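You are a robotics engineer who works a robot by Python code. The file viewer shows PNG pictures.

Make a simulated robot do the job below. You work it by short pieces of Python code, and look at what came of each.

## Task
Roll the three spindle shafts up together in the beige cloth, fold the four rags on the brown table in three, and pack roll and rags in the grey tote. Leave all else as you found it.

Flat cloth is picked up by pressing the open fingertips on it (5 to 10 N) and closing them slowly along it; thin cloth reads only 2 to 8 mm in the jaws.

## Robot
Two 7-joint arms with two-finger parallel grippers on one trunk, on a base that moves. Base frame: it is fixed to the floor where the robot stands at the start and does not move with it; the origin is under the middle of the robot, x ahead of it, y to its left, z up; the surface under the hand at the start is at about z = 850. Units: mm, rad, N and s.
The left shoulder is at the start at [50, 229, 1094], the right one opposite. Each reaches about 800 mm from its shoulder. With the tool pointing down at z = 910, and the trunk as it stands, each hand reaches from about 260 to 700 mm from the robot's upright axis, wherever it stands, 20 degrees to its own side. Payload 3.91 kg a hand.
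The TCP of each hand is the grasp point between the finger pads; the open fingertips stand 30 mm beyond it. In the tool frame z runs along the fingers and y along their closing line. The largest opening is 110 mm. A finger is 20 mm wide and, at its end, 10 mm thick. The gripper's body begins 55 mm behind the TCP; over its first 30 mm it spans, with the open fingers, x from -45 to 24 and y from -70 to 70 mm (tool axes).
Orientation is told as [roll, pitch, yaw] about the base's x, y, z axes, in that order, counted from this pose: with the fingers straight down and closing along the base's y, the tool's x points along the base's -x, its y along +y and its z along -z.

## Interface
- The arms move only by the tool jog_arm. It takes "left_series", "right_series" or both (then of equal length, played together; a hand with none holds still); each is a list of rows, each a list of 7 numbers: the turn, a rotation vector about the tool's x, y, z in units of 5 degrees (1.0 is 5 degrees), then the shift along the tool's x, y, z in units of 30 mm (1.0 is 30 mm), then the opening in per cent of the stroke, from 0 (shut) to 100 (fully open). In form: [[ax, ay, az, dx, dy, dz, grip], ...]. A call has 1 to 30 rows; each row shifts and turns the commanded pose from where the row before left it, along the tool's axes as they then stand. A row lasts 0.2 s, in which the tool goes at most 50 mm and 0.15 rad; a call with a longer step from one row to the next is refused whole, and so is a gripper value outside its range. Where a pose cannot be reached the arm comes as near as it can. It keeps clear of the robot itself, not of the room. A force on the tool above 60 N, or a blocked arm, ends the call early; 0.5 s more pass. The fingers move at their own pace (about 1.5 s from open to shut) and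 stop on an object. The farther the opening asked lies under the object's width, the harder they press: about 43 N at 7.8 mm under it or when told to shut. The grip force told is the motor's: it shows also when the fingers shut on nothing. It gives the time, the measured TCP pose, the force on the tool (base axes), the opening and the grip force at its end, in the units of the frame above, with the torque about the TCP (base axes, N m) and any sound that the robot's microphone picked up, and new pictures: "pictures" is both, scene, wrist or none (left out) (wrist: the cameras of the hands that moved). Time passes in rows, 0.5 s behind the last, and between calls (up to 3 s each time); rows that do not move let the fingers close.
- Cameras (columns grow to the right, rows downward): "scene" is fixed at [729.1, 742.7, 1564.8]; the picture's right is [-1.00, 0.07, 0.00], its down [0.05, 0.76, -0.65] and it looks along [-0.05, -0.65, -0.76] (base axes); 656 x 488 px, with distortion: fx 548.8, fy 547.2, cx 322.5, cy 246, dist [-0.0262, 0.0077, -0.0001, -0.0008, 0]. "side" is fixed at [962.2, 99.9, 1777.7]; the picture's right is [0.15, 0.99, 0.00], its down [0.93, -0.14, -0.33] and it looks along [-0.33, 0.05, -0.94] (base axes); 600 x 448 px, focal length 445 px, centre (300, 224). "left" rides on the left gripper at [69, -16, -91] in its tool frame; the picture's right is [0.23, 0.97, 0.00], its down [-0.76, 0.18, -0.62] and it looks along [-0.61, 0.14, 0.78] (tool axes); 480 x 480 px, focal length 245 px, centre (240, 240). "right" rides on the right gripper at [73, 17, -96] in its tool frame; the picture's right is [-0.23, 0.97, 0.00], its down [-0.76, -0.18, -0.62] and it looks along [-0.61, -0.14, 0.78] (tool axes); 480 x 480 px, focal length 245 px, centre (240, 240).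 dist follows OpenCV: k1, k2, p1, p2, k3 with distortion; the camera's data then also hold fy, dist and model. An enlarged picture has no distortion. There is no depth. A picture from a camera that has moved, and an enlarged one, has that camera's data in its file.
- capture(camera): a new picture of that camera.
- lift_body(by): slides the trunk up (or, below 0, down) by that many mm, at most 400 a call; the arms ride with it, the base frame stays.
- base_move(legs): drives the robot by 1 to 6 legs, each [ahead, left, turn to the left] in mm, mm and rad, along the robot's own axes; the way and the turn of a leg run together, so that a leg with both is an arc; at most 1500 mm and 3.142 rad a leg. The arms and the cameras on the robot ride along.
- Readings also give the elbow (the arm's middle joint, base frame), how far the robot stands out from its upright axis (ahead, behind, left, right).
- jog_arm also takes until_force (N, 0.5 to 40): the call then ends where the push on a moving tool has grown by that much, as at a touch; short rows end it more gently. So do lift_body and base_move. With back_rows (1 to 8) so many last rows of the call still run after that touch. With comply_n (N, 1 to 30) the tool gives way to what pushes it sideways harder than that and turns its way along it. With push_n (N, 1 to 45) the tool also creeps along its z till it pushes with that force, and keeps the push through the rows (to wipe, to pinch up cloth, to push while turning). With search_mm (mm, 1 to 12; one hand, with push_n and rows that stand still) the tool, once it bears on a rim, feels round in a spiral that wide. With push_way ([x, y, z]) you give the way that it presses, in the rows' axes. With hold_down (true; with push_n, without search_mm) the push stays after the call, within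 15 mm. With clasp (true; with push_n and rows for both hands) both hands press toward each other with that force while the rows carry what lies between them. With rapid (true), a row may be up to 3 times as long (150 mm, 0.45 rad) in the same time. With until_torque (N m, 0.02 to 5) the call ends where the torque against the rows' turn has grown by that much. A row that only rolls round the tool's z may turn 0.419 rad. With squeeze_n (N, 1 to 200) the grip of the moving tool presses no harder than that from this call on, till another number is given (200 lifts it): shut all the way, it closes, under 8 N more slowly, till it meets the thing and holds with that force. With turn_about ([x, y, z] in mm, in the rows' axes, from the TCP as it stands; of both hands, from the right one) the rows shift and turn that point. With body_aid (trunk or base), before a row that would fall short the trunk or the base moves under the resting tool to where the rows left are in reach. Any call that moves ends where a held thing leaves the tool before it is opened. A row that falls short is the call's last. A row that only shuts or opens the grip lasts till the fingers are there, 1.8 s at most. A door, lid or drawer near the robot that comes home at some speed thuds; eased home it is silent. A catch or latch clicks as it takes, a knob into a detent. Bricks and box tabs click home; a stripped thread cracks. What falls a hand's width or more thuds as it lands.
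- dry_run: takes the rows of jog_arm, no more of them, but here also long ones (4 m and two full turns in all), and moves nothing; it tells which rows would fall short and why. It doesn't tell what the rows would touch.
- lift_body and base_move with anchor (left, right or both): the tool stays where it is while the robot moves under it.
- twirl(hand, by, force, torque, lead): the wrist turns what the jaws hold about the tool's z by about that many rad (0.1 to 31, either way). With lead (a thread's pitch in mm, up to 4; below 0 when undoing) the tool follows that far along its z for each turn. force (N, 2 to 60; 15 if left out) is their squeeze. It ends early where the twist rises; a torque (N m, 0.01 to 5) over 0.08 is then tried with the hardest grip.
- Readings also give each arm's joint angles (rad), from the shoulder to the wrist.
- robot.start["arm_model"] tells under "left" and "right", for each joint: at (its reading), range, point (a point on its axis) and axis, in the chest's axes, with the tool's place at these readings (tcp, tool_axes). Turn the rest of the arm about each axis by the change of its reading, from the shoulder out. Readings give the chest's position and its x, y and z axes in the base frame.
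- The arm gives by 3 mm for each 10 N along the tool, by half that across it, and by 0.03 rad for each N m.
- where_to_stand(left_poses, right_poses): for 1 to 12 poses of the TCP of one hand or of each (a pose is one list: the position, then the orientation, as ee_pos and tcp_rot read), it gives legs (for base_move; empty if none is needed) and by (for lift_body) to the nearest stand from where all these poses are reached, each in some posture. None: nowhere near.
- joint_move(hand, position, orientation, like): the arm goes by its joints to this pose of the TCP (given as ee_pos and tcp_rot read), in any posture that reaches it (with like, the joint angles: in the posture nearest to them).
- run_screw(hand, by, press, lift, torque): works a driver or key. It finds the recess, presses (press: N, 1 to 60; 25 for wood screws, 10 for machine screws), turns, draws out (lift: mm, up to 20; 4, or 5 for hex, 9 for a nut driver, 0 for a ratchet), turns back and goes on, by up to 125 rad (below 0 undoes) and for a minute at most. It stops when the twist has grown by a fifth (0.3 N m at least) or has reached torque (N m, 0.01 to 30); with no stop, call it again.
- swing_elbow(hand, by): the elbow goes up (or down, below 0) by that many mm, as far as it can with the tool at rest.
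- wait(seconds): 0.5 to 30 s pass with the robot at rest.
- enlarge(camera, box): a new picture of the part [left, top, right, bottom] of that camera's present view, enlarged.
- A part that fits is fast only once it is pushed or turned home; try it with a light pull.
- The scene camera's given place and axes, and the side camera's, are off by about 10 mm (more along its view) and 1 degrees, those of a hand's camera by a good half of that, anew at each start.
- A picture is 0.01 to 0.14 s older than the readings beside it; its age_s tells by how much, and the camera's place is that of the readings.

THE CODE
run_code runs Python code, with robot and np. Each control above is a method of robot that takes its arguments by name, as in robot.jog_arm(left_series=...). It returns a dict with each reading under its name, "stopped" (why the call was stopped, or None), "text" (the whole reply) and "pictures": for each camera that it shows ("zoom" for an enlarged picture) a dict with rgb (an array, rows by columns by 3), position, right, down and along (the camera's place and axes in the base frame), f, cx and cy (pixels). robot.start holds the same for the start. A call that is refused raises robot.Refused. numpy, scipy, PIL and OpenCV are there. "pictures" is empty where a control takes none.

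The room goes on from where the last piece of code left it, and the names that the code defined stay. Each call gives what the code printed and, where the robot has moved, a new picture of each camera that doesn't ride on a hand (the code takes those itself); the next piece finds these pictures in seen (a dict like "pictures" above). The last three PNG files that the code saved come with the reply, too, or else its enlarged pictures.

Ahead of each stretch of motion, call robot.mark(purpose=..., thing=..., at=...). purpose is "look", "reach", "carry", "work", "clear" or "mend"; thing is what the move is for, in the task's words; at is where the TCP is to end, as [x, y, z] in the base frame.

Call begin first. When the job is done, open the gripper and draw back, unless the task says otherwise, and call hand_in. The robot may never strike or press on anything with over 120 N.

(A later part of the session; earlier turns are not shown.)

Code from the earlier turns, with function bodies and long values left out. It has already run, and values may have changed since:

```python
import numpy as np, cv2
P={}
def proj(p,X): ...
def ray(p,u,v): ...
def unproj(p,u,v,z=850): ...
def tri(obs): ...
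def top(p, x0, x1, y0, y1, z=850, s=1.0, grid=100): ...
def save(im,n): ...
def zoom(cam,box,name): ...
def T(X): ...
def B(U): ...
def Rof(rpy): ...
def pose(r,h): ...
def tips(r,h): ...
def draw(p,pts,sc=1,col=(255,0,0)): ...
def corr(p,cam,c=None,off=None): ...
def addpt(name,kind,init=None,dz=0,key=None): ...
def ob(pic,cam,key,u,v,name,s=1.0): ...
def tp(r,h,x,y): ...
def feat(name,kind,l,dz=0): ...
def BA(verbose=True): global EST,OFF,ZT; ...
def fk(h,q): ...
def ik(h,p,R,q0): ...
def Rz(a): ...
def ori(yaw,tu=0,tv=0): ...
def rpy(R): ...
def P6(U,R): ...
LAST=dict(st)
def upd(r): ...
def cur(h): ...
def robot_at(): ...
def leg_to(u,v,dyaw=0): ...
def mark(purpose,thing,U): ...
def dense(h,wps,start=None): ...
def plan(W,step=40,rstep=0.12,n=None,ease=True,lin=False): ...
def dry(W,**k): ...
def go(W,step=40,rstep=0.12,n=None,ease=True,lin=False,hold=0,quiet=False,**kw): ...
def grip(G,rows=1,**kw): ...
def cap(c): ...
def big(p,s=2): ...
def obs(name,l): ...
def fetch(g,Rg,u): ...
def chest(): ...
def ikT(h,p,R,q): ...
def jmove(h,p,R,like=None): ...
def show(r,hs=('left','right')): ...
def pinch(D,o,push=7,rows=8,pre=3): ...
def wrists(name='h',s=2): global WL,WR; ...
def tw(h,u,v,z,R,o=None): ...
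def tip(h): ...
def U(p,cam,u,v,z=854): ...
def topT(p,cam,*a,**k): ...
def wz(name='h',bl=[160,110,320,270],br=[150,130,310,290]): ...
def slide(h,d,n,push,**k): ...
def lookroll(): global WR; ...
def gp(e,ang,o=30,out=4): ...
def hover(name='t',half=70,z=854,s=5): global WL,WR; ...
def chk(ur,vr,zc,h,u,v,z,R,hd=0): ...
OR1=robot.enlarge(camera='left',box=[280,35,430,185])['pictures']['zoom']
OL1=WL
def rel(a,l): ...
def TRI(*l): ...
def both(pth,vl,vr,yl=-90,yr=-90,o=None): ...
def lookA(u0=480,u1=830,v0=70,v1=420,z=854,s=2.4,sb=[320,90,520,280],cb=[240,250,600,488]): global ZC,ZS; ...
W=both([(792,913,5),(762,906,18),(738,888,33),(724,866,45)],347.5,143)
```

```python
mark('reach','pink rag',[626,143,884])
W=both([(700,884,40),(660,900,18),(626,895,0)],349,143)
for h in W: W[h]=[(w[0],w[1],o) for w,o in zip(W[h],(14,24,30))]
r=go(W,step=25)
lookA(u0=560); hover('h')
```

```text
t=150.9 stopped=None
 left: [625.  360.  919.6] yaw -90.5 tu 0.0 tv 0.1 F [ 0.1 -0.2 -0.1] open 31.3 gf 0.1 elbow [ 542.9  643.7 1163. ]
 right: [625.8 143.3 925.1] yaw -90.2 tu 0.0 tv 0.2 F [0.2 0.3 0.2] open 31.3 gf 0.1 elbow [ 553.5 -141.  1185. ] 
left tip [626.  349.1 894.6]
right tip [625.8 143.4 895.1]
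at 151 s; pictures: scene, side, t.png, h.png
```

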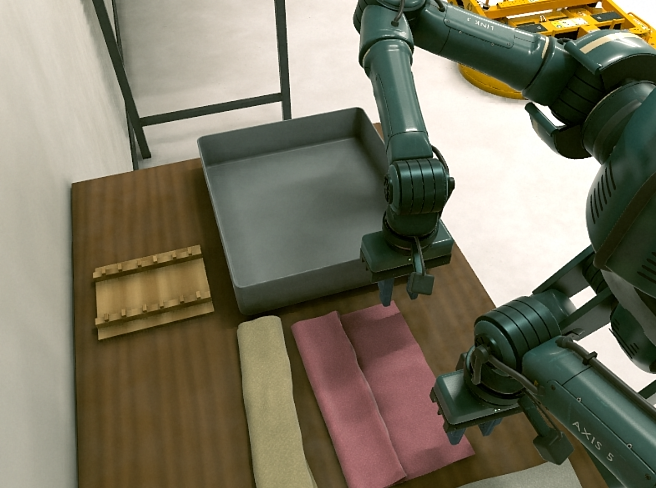

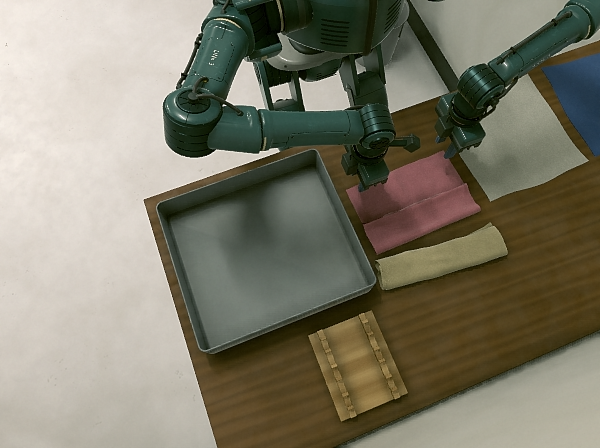

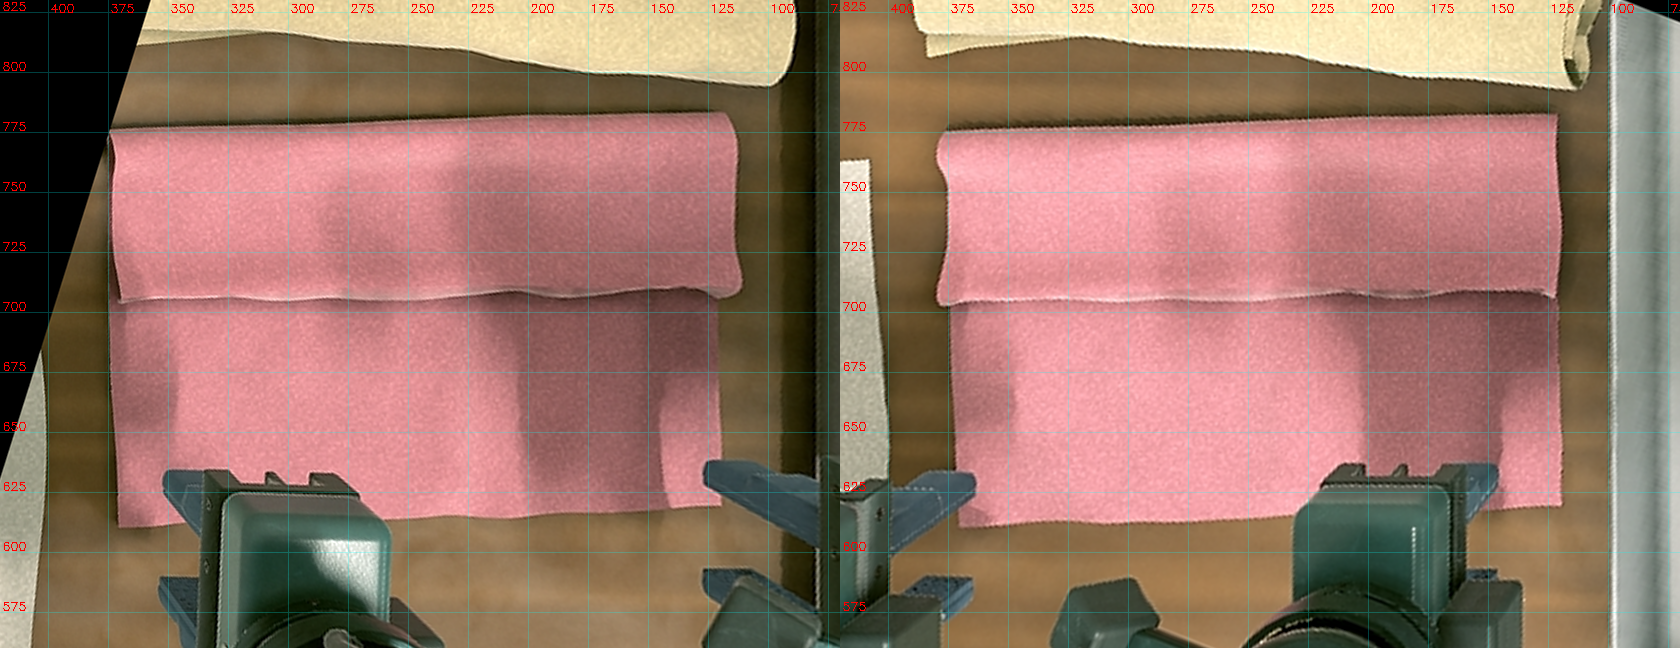

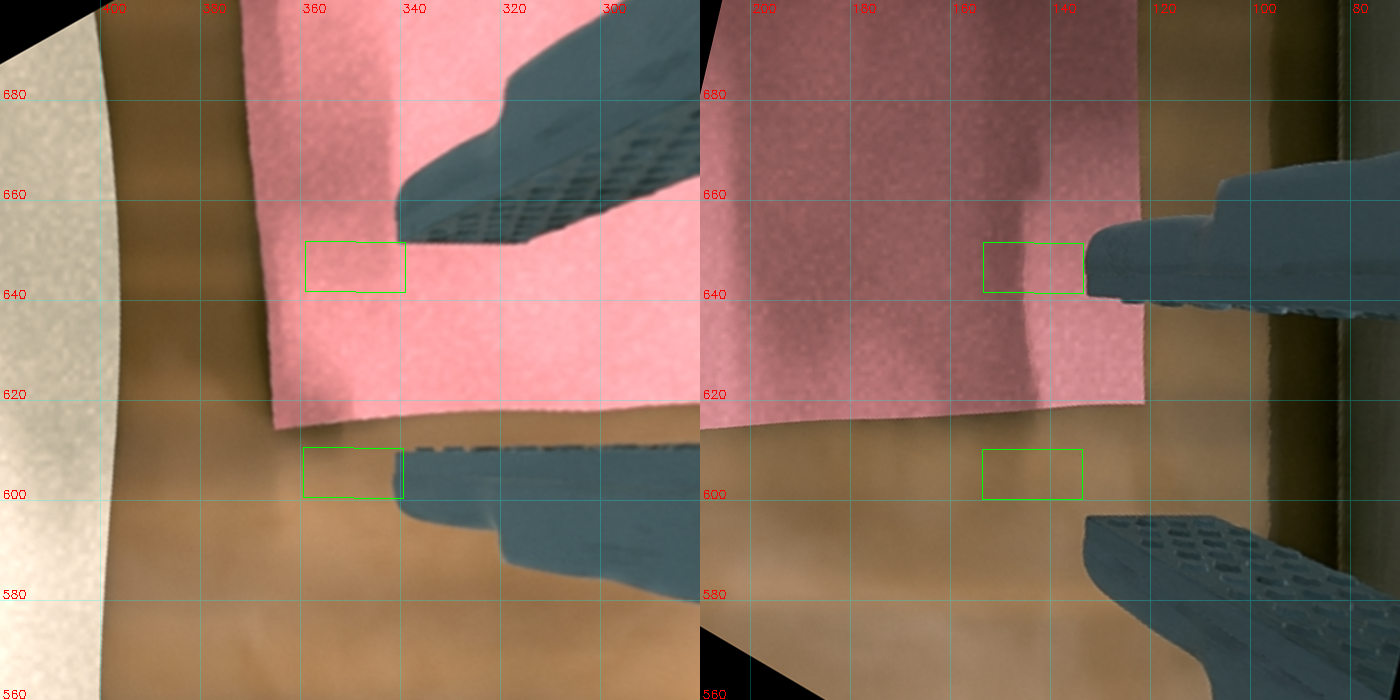

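```python
def edgegrab(eL,aL,yL,eR,aR,yR,out=4,o=30,sh=12,z=856):
    cA,nA=gp(eL,aL,o,out); cB,nB=gp(eR,aR,o,out)
    go({'left':[tw('left',*cA,z+14,ori(yL),o),tw('left',*cA,z,ori(yL),o)],'right':[tw('right',*cB,z+14,ori(yR),o),tw('right',*cB,z,ori(yR),o)]},step=16,quiet=True)
    return pinch({'left':[*(-sh*nA),0],'right':[*(-sh*nB),0]},o,rows=7,pre=2)
edgegrab([616.5,345],182,-88,[618.3,142],182,-88)
print(tip('left'),tip('right'))
wz(bl=[170,100,310,240])
```

```text
t=154.6 stopped=None
 left: [638.3 356.7 881. ] yaw -88.1 tu 0.5 tv 0.0 F [-1.6 -0.3  6.5] open 2.7 gf 13.8 elbow [ 552.7  636.4 1142.1]
 right: [640.5 143.  883.5] yaw -88.0 tu 0.0 tv -0.3 F [-1.1  0.2  6.7] open 2.7 gf 6.2 elbow [ 564.3 -133.4 1161.1] 
[639.5 345.7 856. ] [640.5 142.8 853.5]
at 155 s; pictures: scene, side, h.png
```

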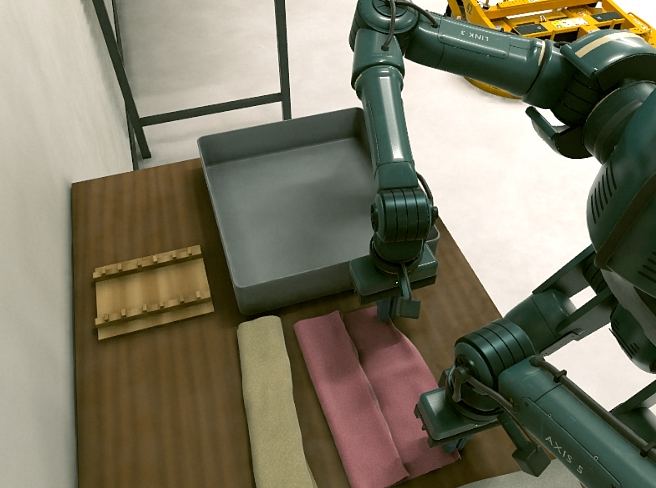

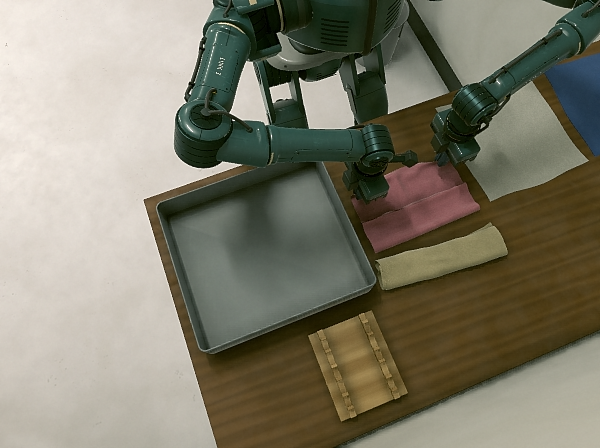

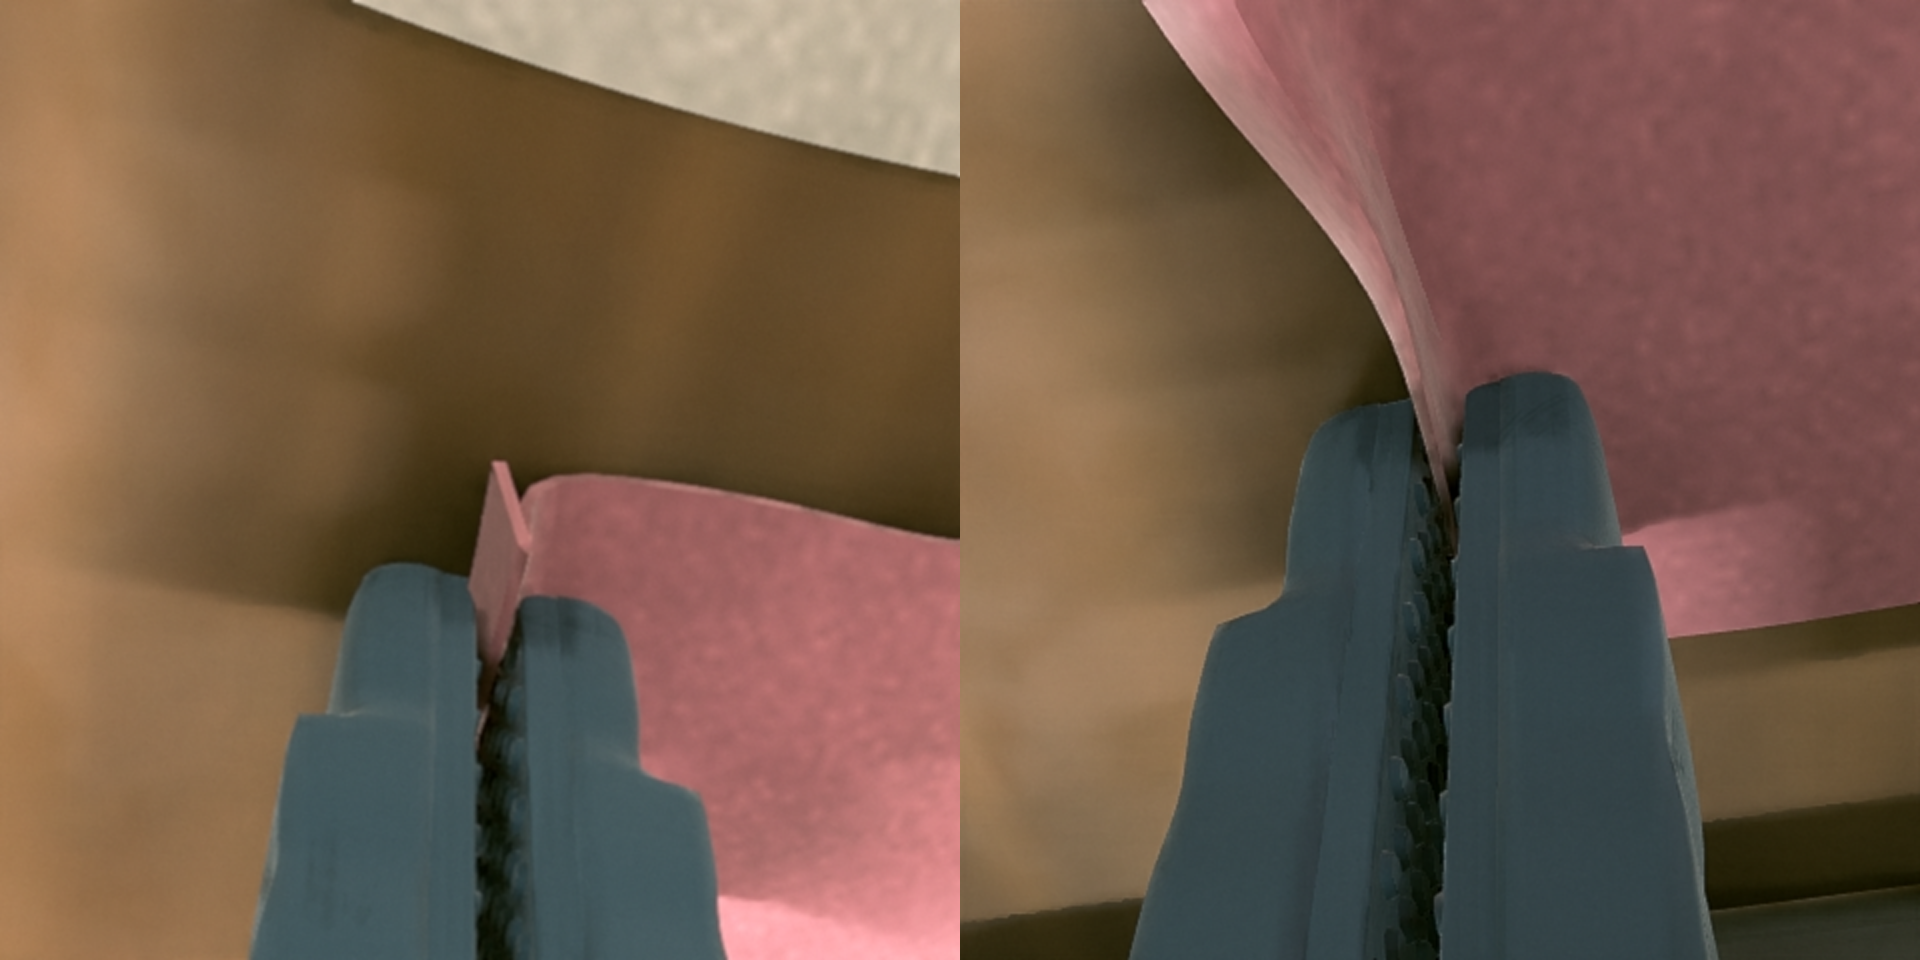

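```python
pth=[(644,876,0),(664,900,-5),(697,910,-14),(732,897,-24),(758,872,-32)]
W={'left':[tw('left',u,346+(u-640)/118*4,z+1,ori(-88,t)) for u,z,t in pth],'right':[tw('right',u,143+(u-640)/118*.5,z,ori(-88,t)) for u,z,t in pth]}
dry(W,step=14,rstep=.09)
mark('work','pink rag',W['right'][-1][0])
r=go(W,step=14,rstep=.09)
mark('clear','pink rag',[800,143,930])
grip({'left':12,'right':12})
W=both([(778,880,-28),(792,900,-15),(790,935,0)],350,143.5,-88,-88)
r=go(W,step=20)
lookA(u0=620); wrists()
```

```text
16 rows: every row is in reach
t=158.7 stopped=None
 left: [772.9 361.9 889.4] yaw -88.2 tu -32.2 tv -0.2 F [-0.1  0.6  0.9] open 2.7 gf 13.3 elbow [ 603.2  487.  1090. ]
 right: [774.8 143.5 894.3] yaw -88.4 tu -31.8 tv -0.0 F [ 1.3 -0.1  0.6] open 2.7 gf 6.1 elbow [ 609.1   10.1 1096.9] 
t=159.4 stopped=None
 left: [773.  362.  889.6] yaw -88.2 tu -32.1 tv -0.2 F [0.1 0.5 1. ] open 11.6 gf 0.1 elbow [ 603.2  487.  1090. ]
 right: [776.1 143.  894.2] yaw -88.4 tu -31.8 tv -0.0 F [ 1.6 -0.3  0.5] open 11.9 gf 0.1 elbow [ 608.3   11.4 1095.8] 
t=161.5 stopped=None
 left: [789.4 361.5 959.6] yaw -87.5 tu -0.1 tv -0.0 F [ 0.4 -0.1 -0.5] open 11.6 gf 0.1 elbow [ 577.   574.2 1167. ]
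 right: [789.3 143.4 964.9] yaw -87.8 tu -0.0 tv 0.1 F [0.6 0.4 0.8] open 11.9 gf 0.0 elbow [ 583.3  -74.2 1181. ]
at 161 s; pictures: scene, side, t.png, h.png
```

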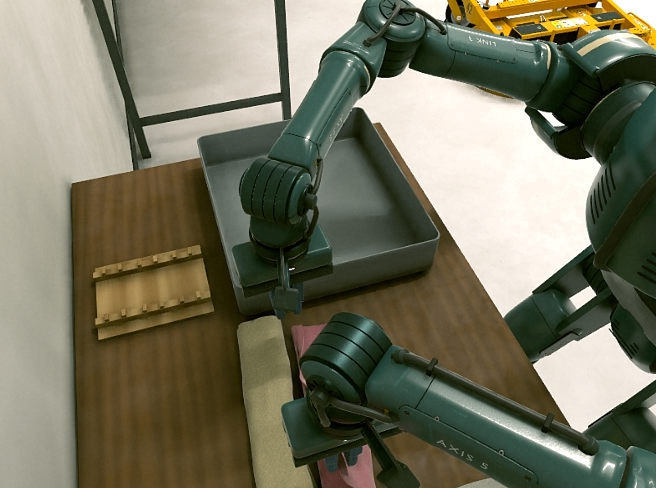

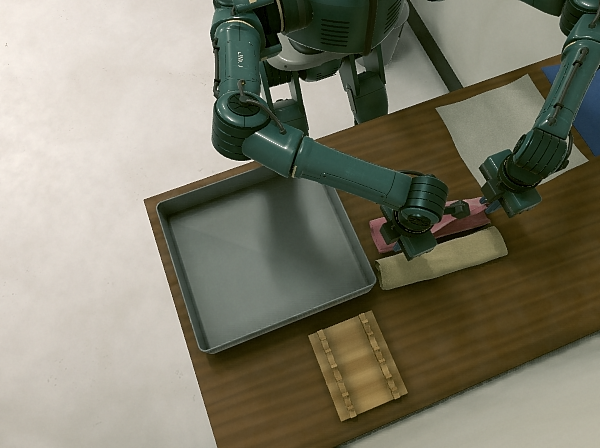

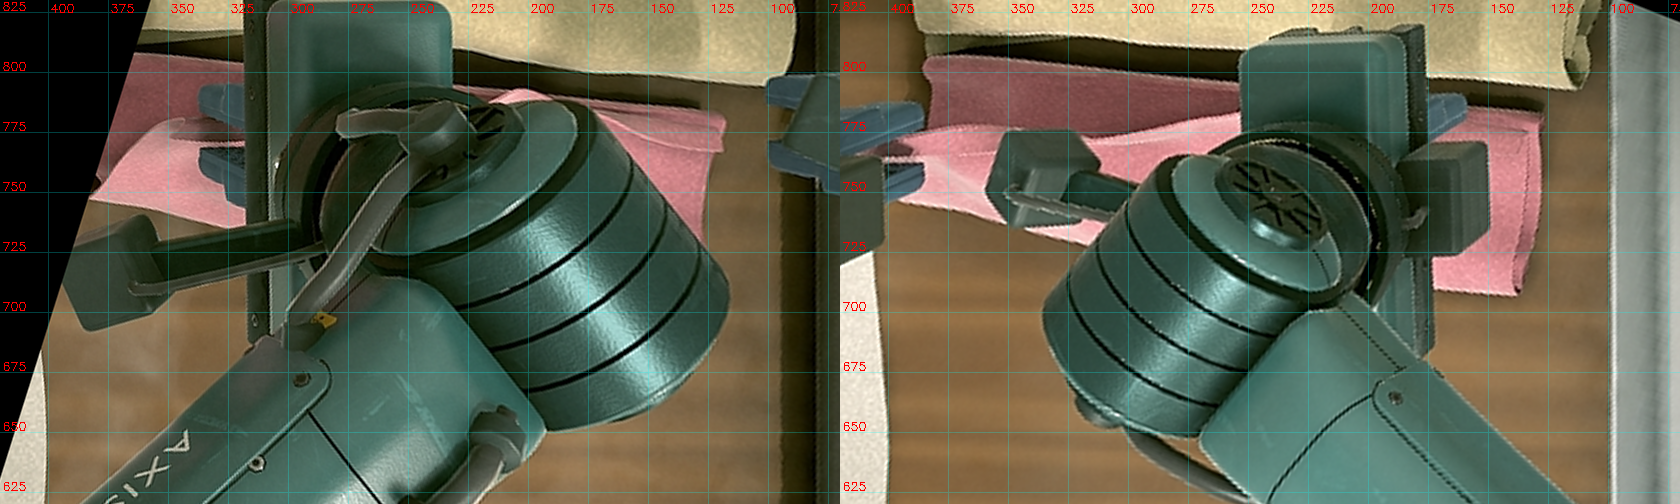

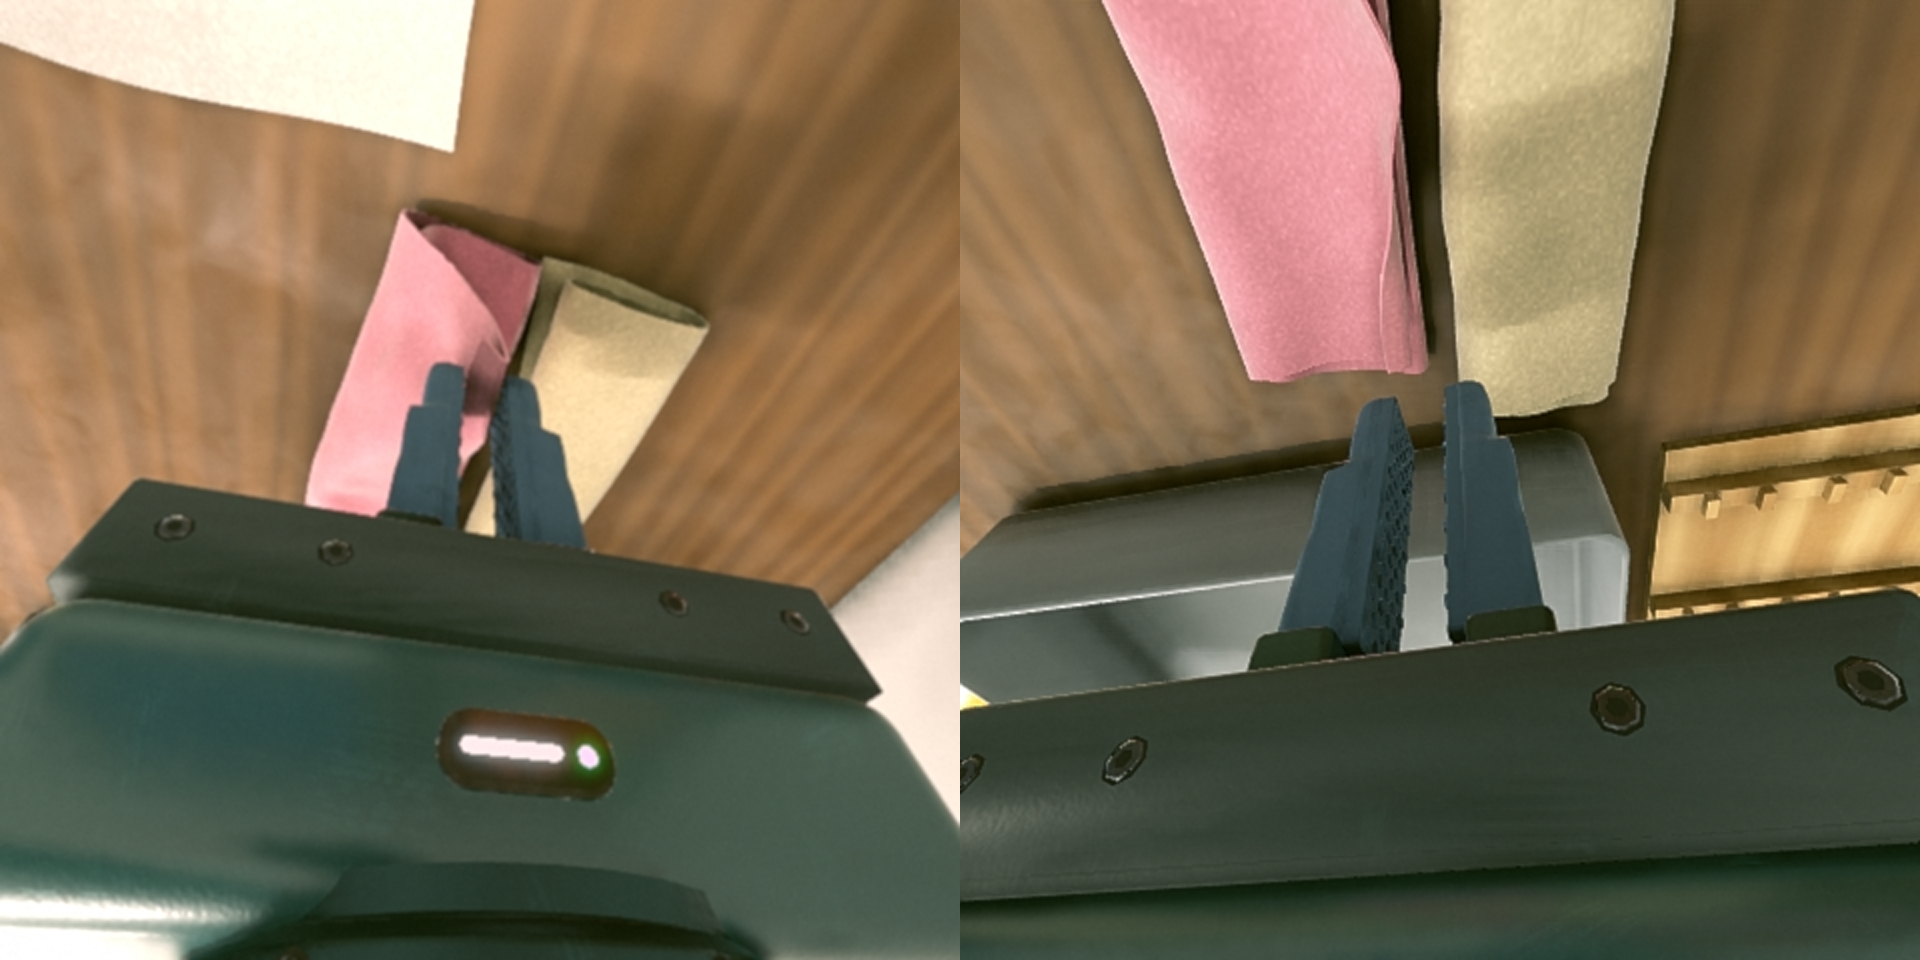

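```python
c1=robot.enlarge(camera='left',box=[150,90,310,250])['pictures']['zoom']; save(big(c1),'h')
a=zoom('scene',[290,410,400,488],'z'); b=zoom('side',[450,175,525,235],'zz')
```

```text
z (489, 656, 3) 3255.2 193.2 -968.6
zz (448, 600, 3) 3321.3 -1100.0 365.9
at 161 s; pictures: h.png, z.png, zz.png
```

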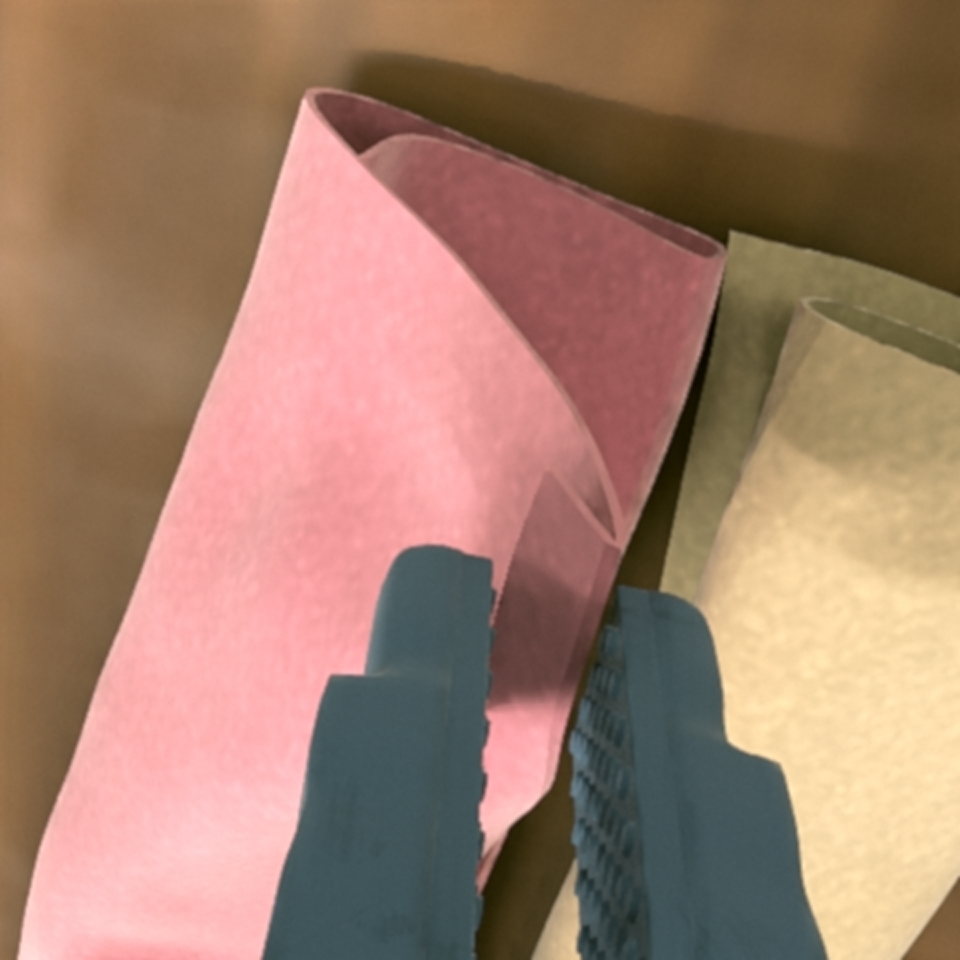

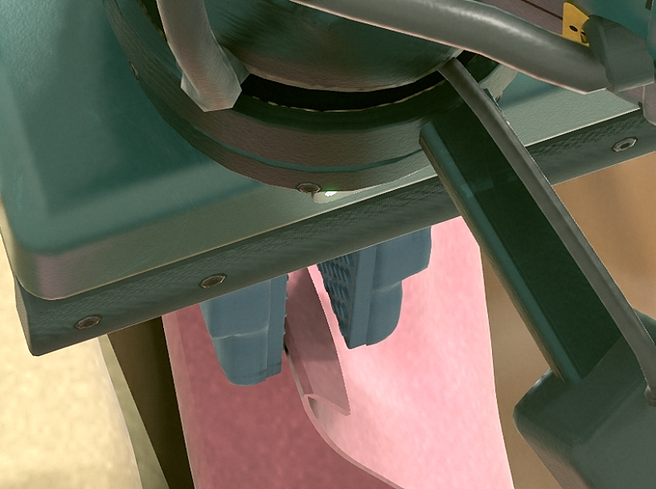

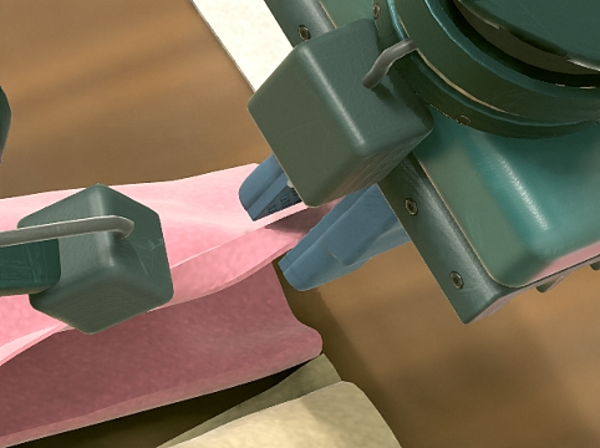

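```python
mark('mend','pink rag',[798,361,890])
W={'left':[tw('left',788,351,900,ori(-94,-10)),tw('left',784,352,873,ori(-95,-20))]}
r=go(W,step=14)
grip({'left':32})
c1=robot.enlarge(camera='left',box=[150,90,310,250])['pictures']['zoom']; save(big(c1),'h')
b=zoom('side',[440,170,530,240],'zz')
```

```text
t=163.1 stopped=None
 left: [792.7 363.5 895.8] yaw -94.7 tu -20.3 tv 0.2 F [0.4 0.3 0.6] open 11.6 gf 0.1 elbow [ 600.7  512.3 1107.9] 
t=164.0 stopped=None
 left: [792.6 363.4 896.1] yaw -94.8 tu -20.2 tv 0.4 F [0.1 0.2 1.1] open 31.6 gf 0.1 elbow [ 600.7  512.3 1107.9] 
zz (448, 600, 3) 2846.9 -884.0 345.6
at 164 s; pictures: scene, side, h.png, zz.png
```

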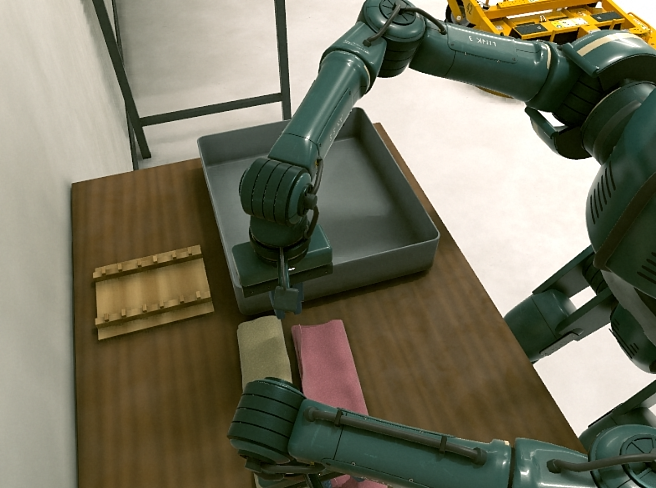

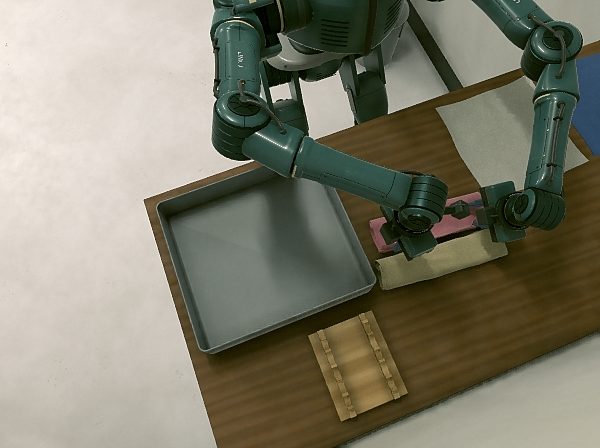

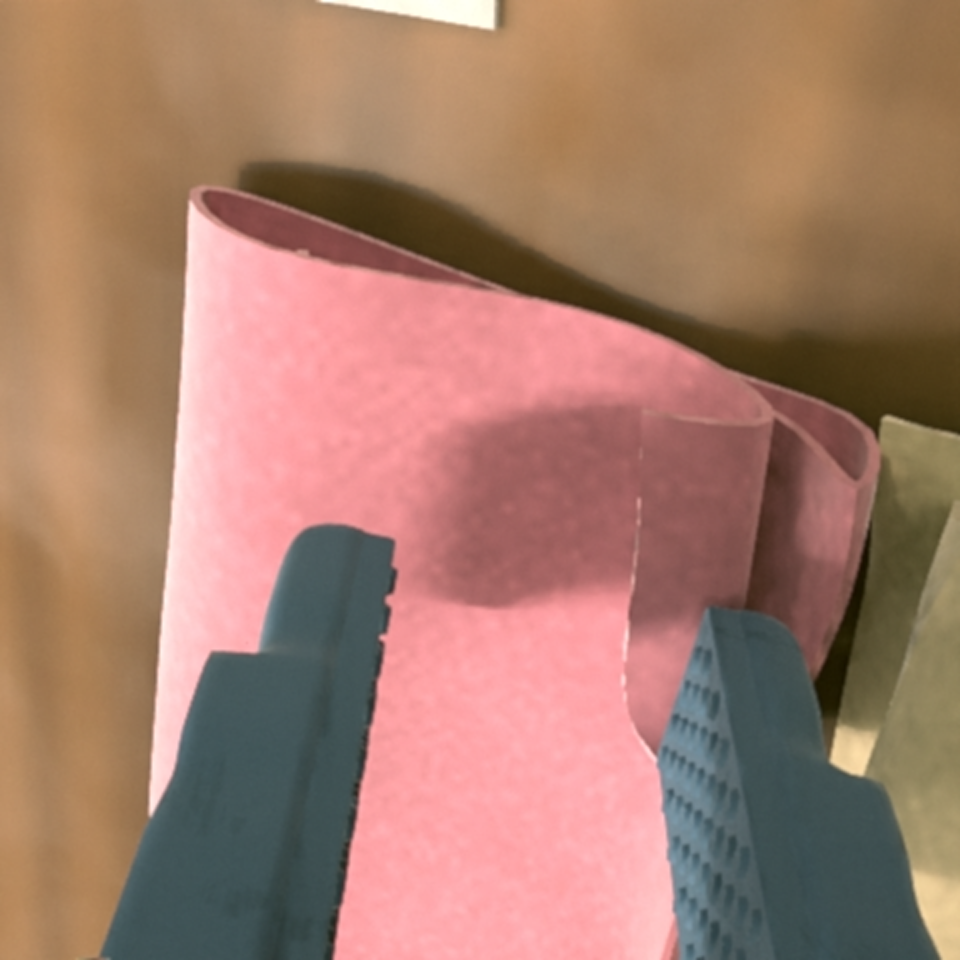

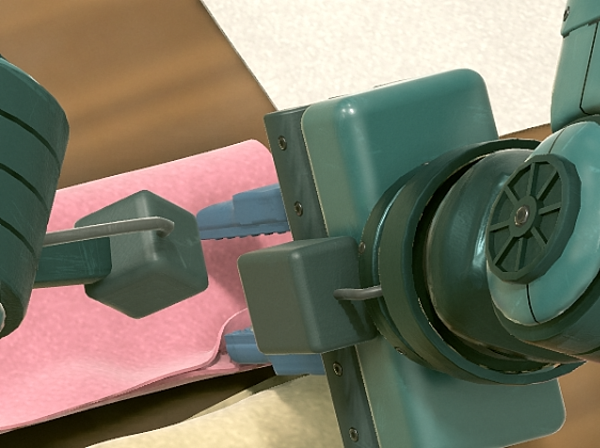

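```python
mark('clear','pink rag',[760,361,965])
r=go({'left':[tw('left',790,352,895,ori(-93,-12)),tw('left',770,352,935,ori(-90,0))]},step=20)
wrists()
print([(U(OR1,'left',u/2,v/2)) for u,v in [(890,551),(178,308),(124,882),(218,172),(480,903),(660,815)]])
print('white corners in that picture',U(OL1,'left',445/2,228/2),U(OL1,'left',364/2,478/2),'blue',U(OL1,'left',449/2,194/2))
save(np.hstack([topT(OR1,'left',830,1110,590,870,s=3,grid=25),topT(P['left'],'left',830,1110,590,870,s=3,grid=25)]),'o')
```

```text
t=165.7 stopped=None
 left: [769.8 363.2 959.7] yaw -90.1 tu 0.2 tv -0.1 F [ 0.1 -0.2 -0.3] open 31.6 gf 0.0 elbow [ 571.7  589.8 1169. ] 
[array([1041.7,  776.8,  854. ]), array([854.5, 747.3, 854. ]), array([917.7, 627.7, 854. ]), array([848.3, 771.6, 854. ]), array([1012.2,  663.6,  854. ]), array([1039.5,  703.5,  854. ])]
white corners in that picture [758.  659.5 854. ] [769.3 395.8 854. ] blue [752.2 682.  854. ]
at 166 s; pictures: scene, side, h.png, o.png
```

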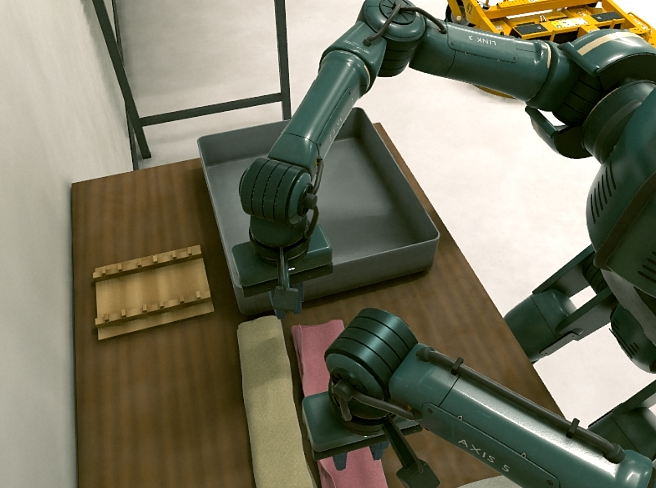

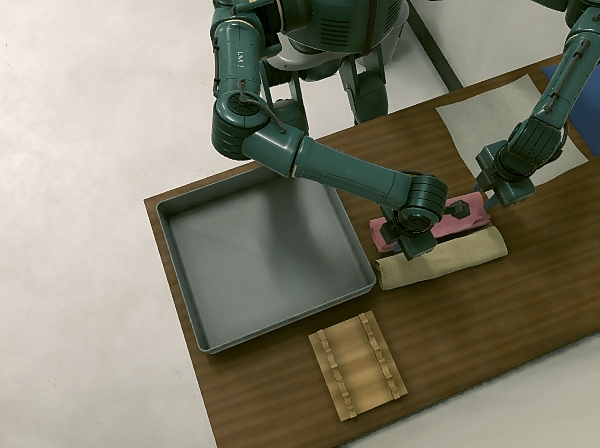

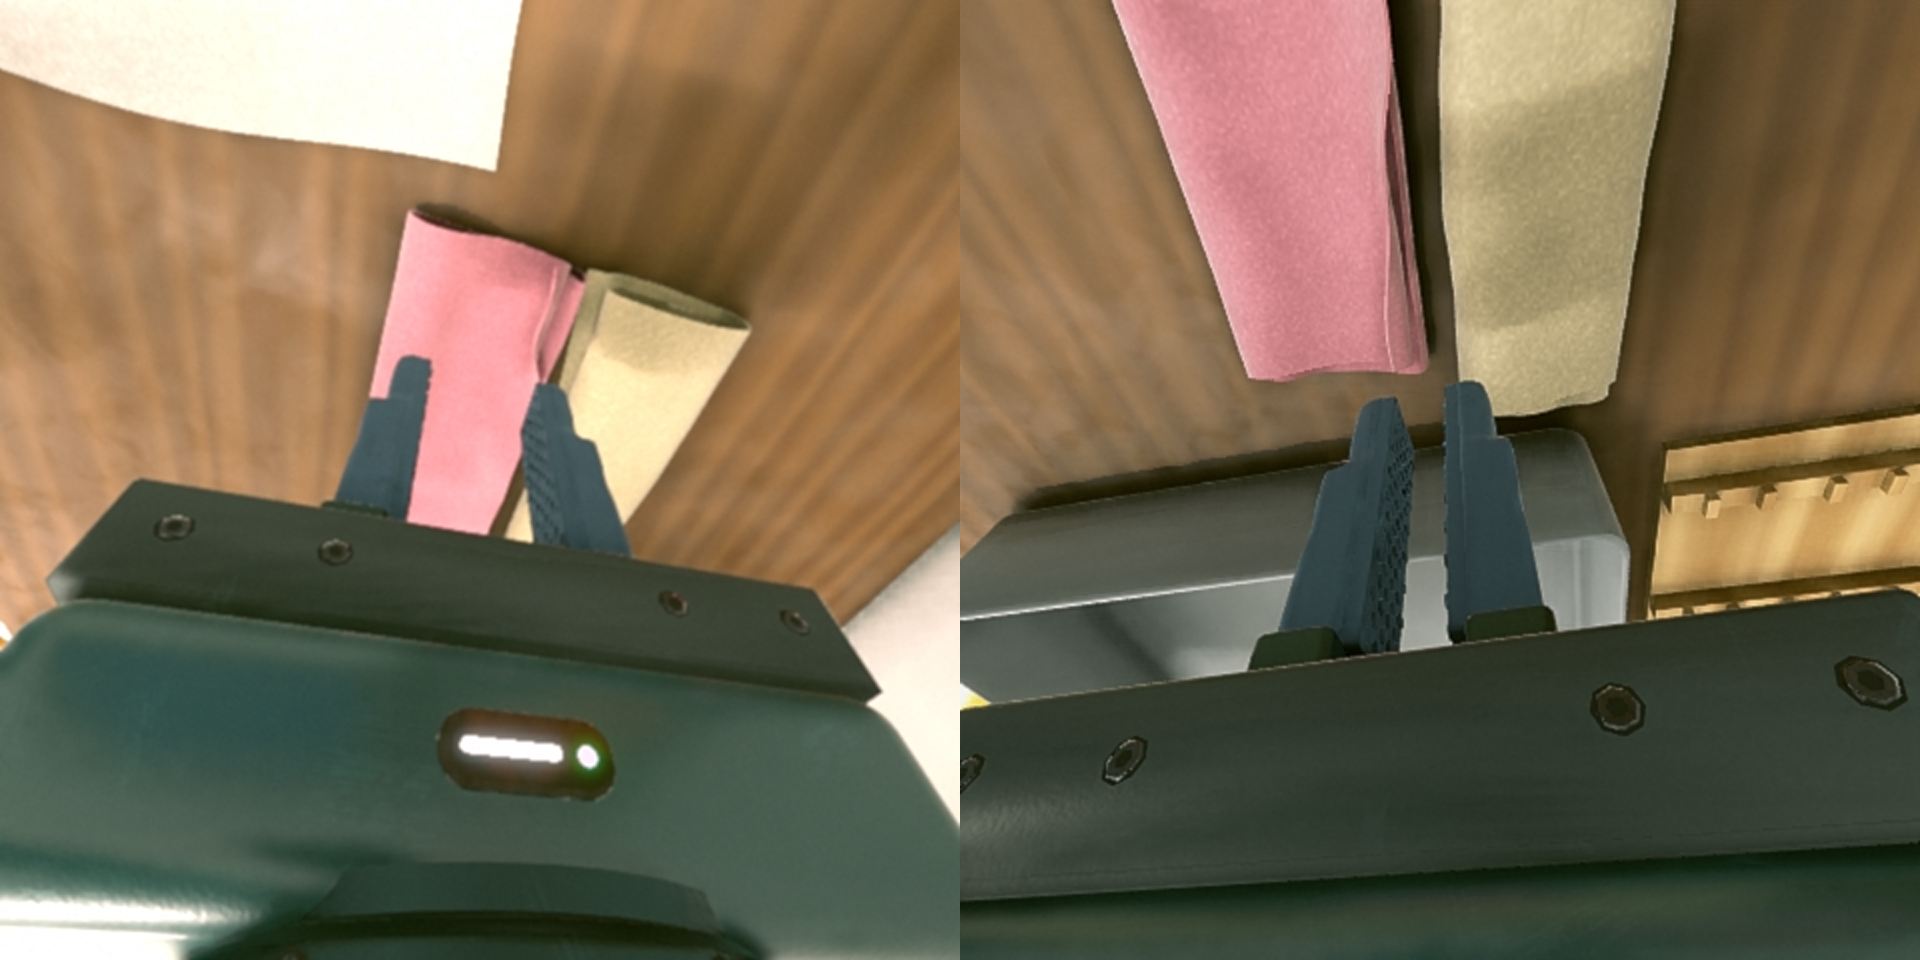

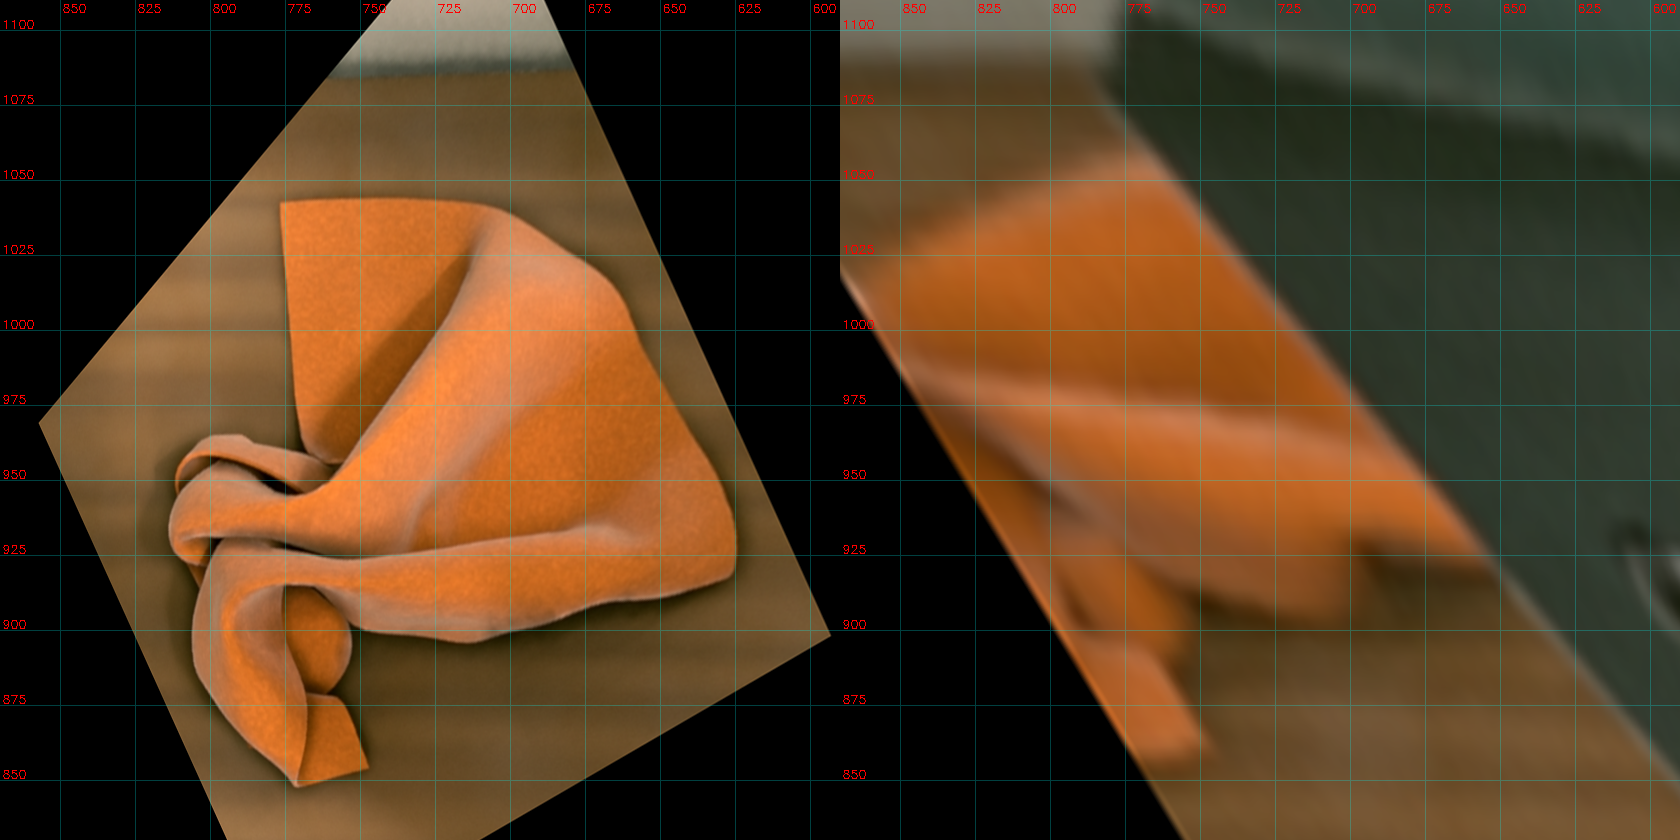

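```python
for (u,z,tu) in [(750,855,0),(612,866,35),(520,855,0),(655,870,-30)]:
    print((u,z,tu),chk(168,425,1097,'left',u,645,z,ori(-90,tu),12),chk(168,425,1097,'right',u,427,z,ori(-90,tu),12))
mark('reach','white rag',[752,427,884])
r=upd(robot.base_move(legs=[leg_to(168,425,12)])); show(r); print(robot_at(),LAST['stands out'])
WL=cap('left'); WR=cap('right'); save(np.hstack([big(WL),big(WR)]),'h0')
W={'left':[tw('left',748,645,895,ori(-90),28)],'right':[tw('right',752,428,895,ori(-90),28)]}
dry(W,step=25)
r=go(W,step=25)
hover('t'); OL2=WL
save(np.hstack([big(WL),big(WR)]),'h')
```

```text
(750, 855, 0) (np.float64(0.0), [1.62, 0.15, -1.83, 0.77, 1.79, -1.43, -1.18], array([ 466. ,  750.9, 1107.2])) (np.float64(0.0), [1.74, 0.32, -1.96, 1.16, -1.28, 1.33, -0.59], array([ 571.7,  193.7, 1139.9]))
(612, 866, 35) (np.float64(0.0), [1.63, 0.82, -1.83, 2.17, 0.87, -1.16, -0.24], array([ 345.7,  915. , 1104.2])) (np.float64(0.0), [1.72, 0.47, -1.9, 2.2, -2.19, 1.53, 0.45], array([ 567.1,  150.4, 1131.9]))
(520, 855, 0) (np.float64(0.0), [1.78, 0.75, -1.9, 2.05, 1.62, -1.33, -0.51], array([ 359.6,  901.2, 1139.9])) (np.float64(0.0), [1.87, 0.48, -1.95, 2.11, -1.46, 1.23, 0.21], array([ 558.4,  145.3, 1173.1]))
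(655, 870, -30) (np.float64(0.0), [1.57, 0.06, -1.81, 0.58, 1.93, -1.94, -1.26], array([ 473.2,  723.8, 1091.6])) (np.float64(0.0), [1.66, 0.3, -1.88, 1.06, -0.94, 1.69, -0.65], array([ 574.4,  201.3, 1116.7]))
t=168.0 stopped=None
 left: [659.9 644.  959.8] yaw -78.8 tu 0.1 tv -0.1 F [ 0.3 -0.1 -0.3] open 31.6 gf 0.1 elbow [ 420.3  826.3 1171.8]
 right: [723.4 433.4 965. ] yaw -76.3 tu -0.1 tv 0.1 F [0.5 0.5 0.5] open 11.9 gf 0.1 elbow [ 564.5  179.8 1182. ] 
(array([170.5, 422.6]), np.float64(12.110142985756223)) [600.0, 300.0, 410.0, 390.0]
7 rows: every row is in reach
t=170.6 stopped=None
 left: [747.2 655.  920.7] yaw -89.9 tu -0.2 tv -0.1 F [0.  0.1 0.2] open 28.6 gf 0.1 elbow [ 464.2  754.5 1128.1]
 right: [751.5 427.8 924.9] yaw -90.0 tu 0.1 tv 0.0 F [0.5 0.3 0.1] open 27.3 gf 0.1 elbow [ 571.3  191.5 1158.8] 
left tip [748.1 643.9 895.7]
right tip [751.6 427.8 894.9]
at 171 s; pictures: scene, side, h0.png, t.png, h.png
```

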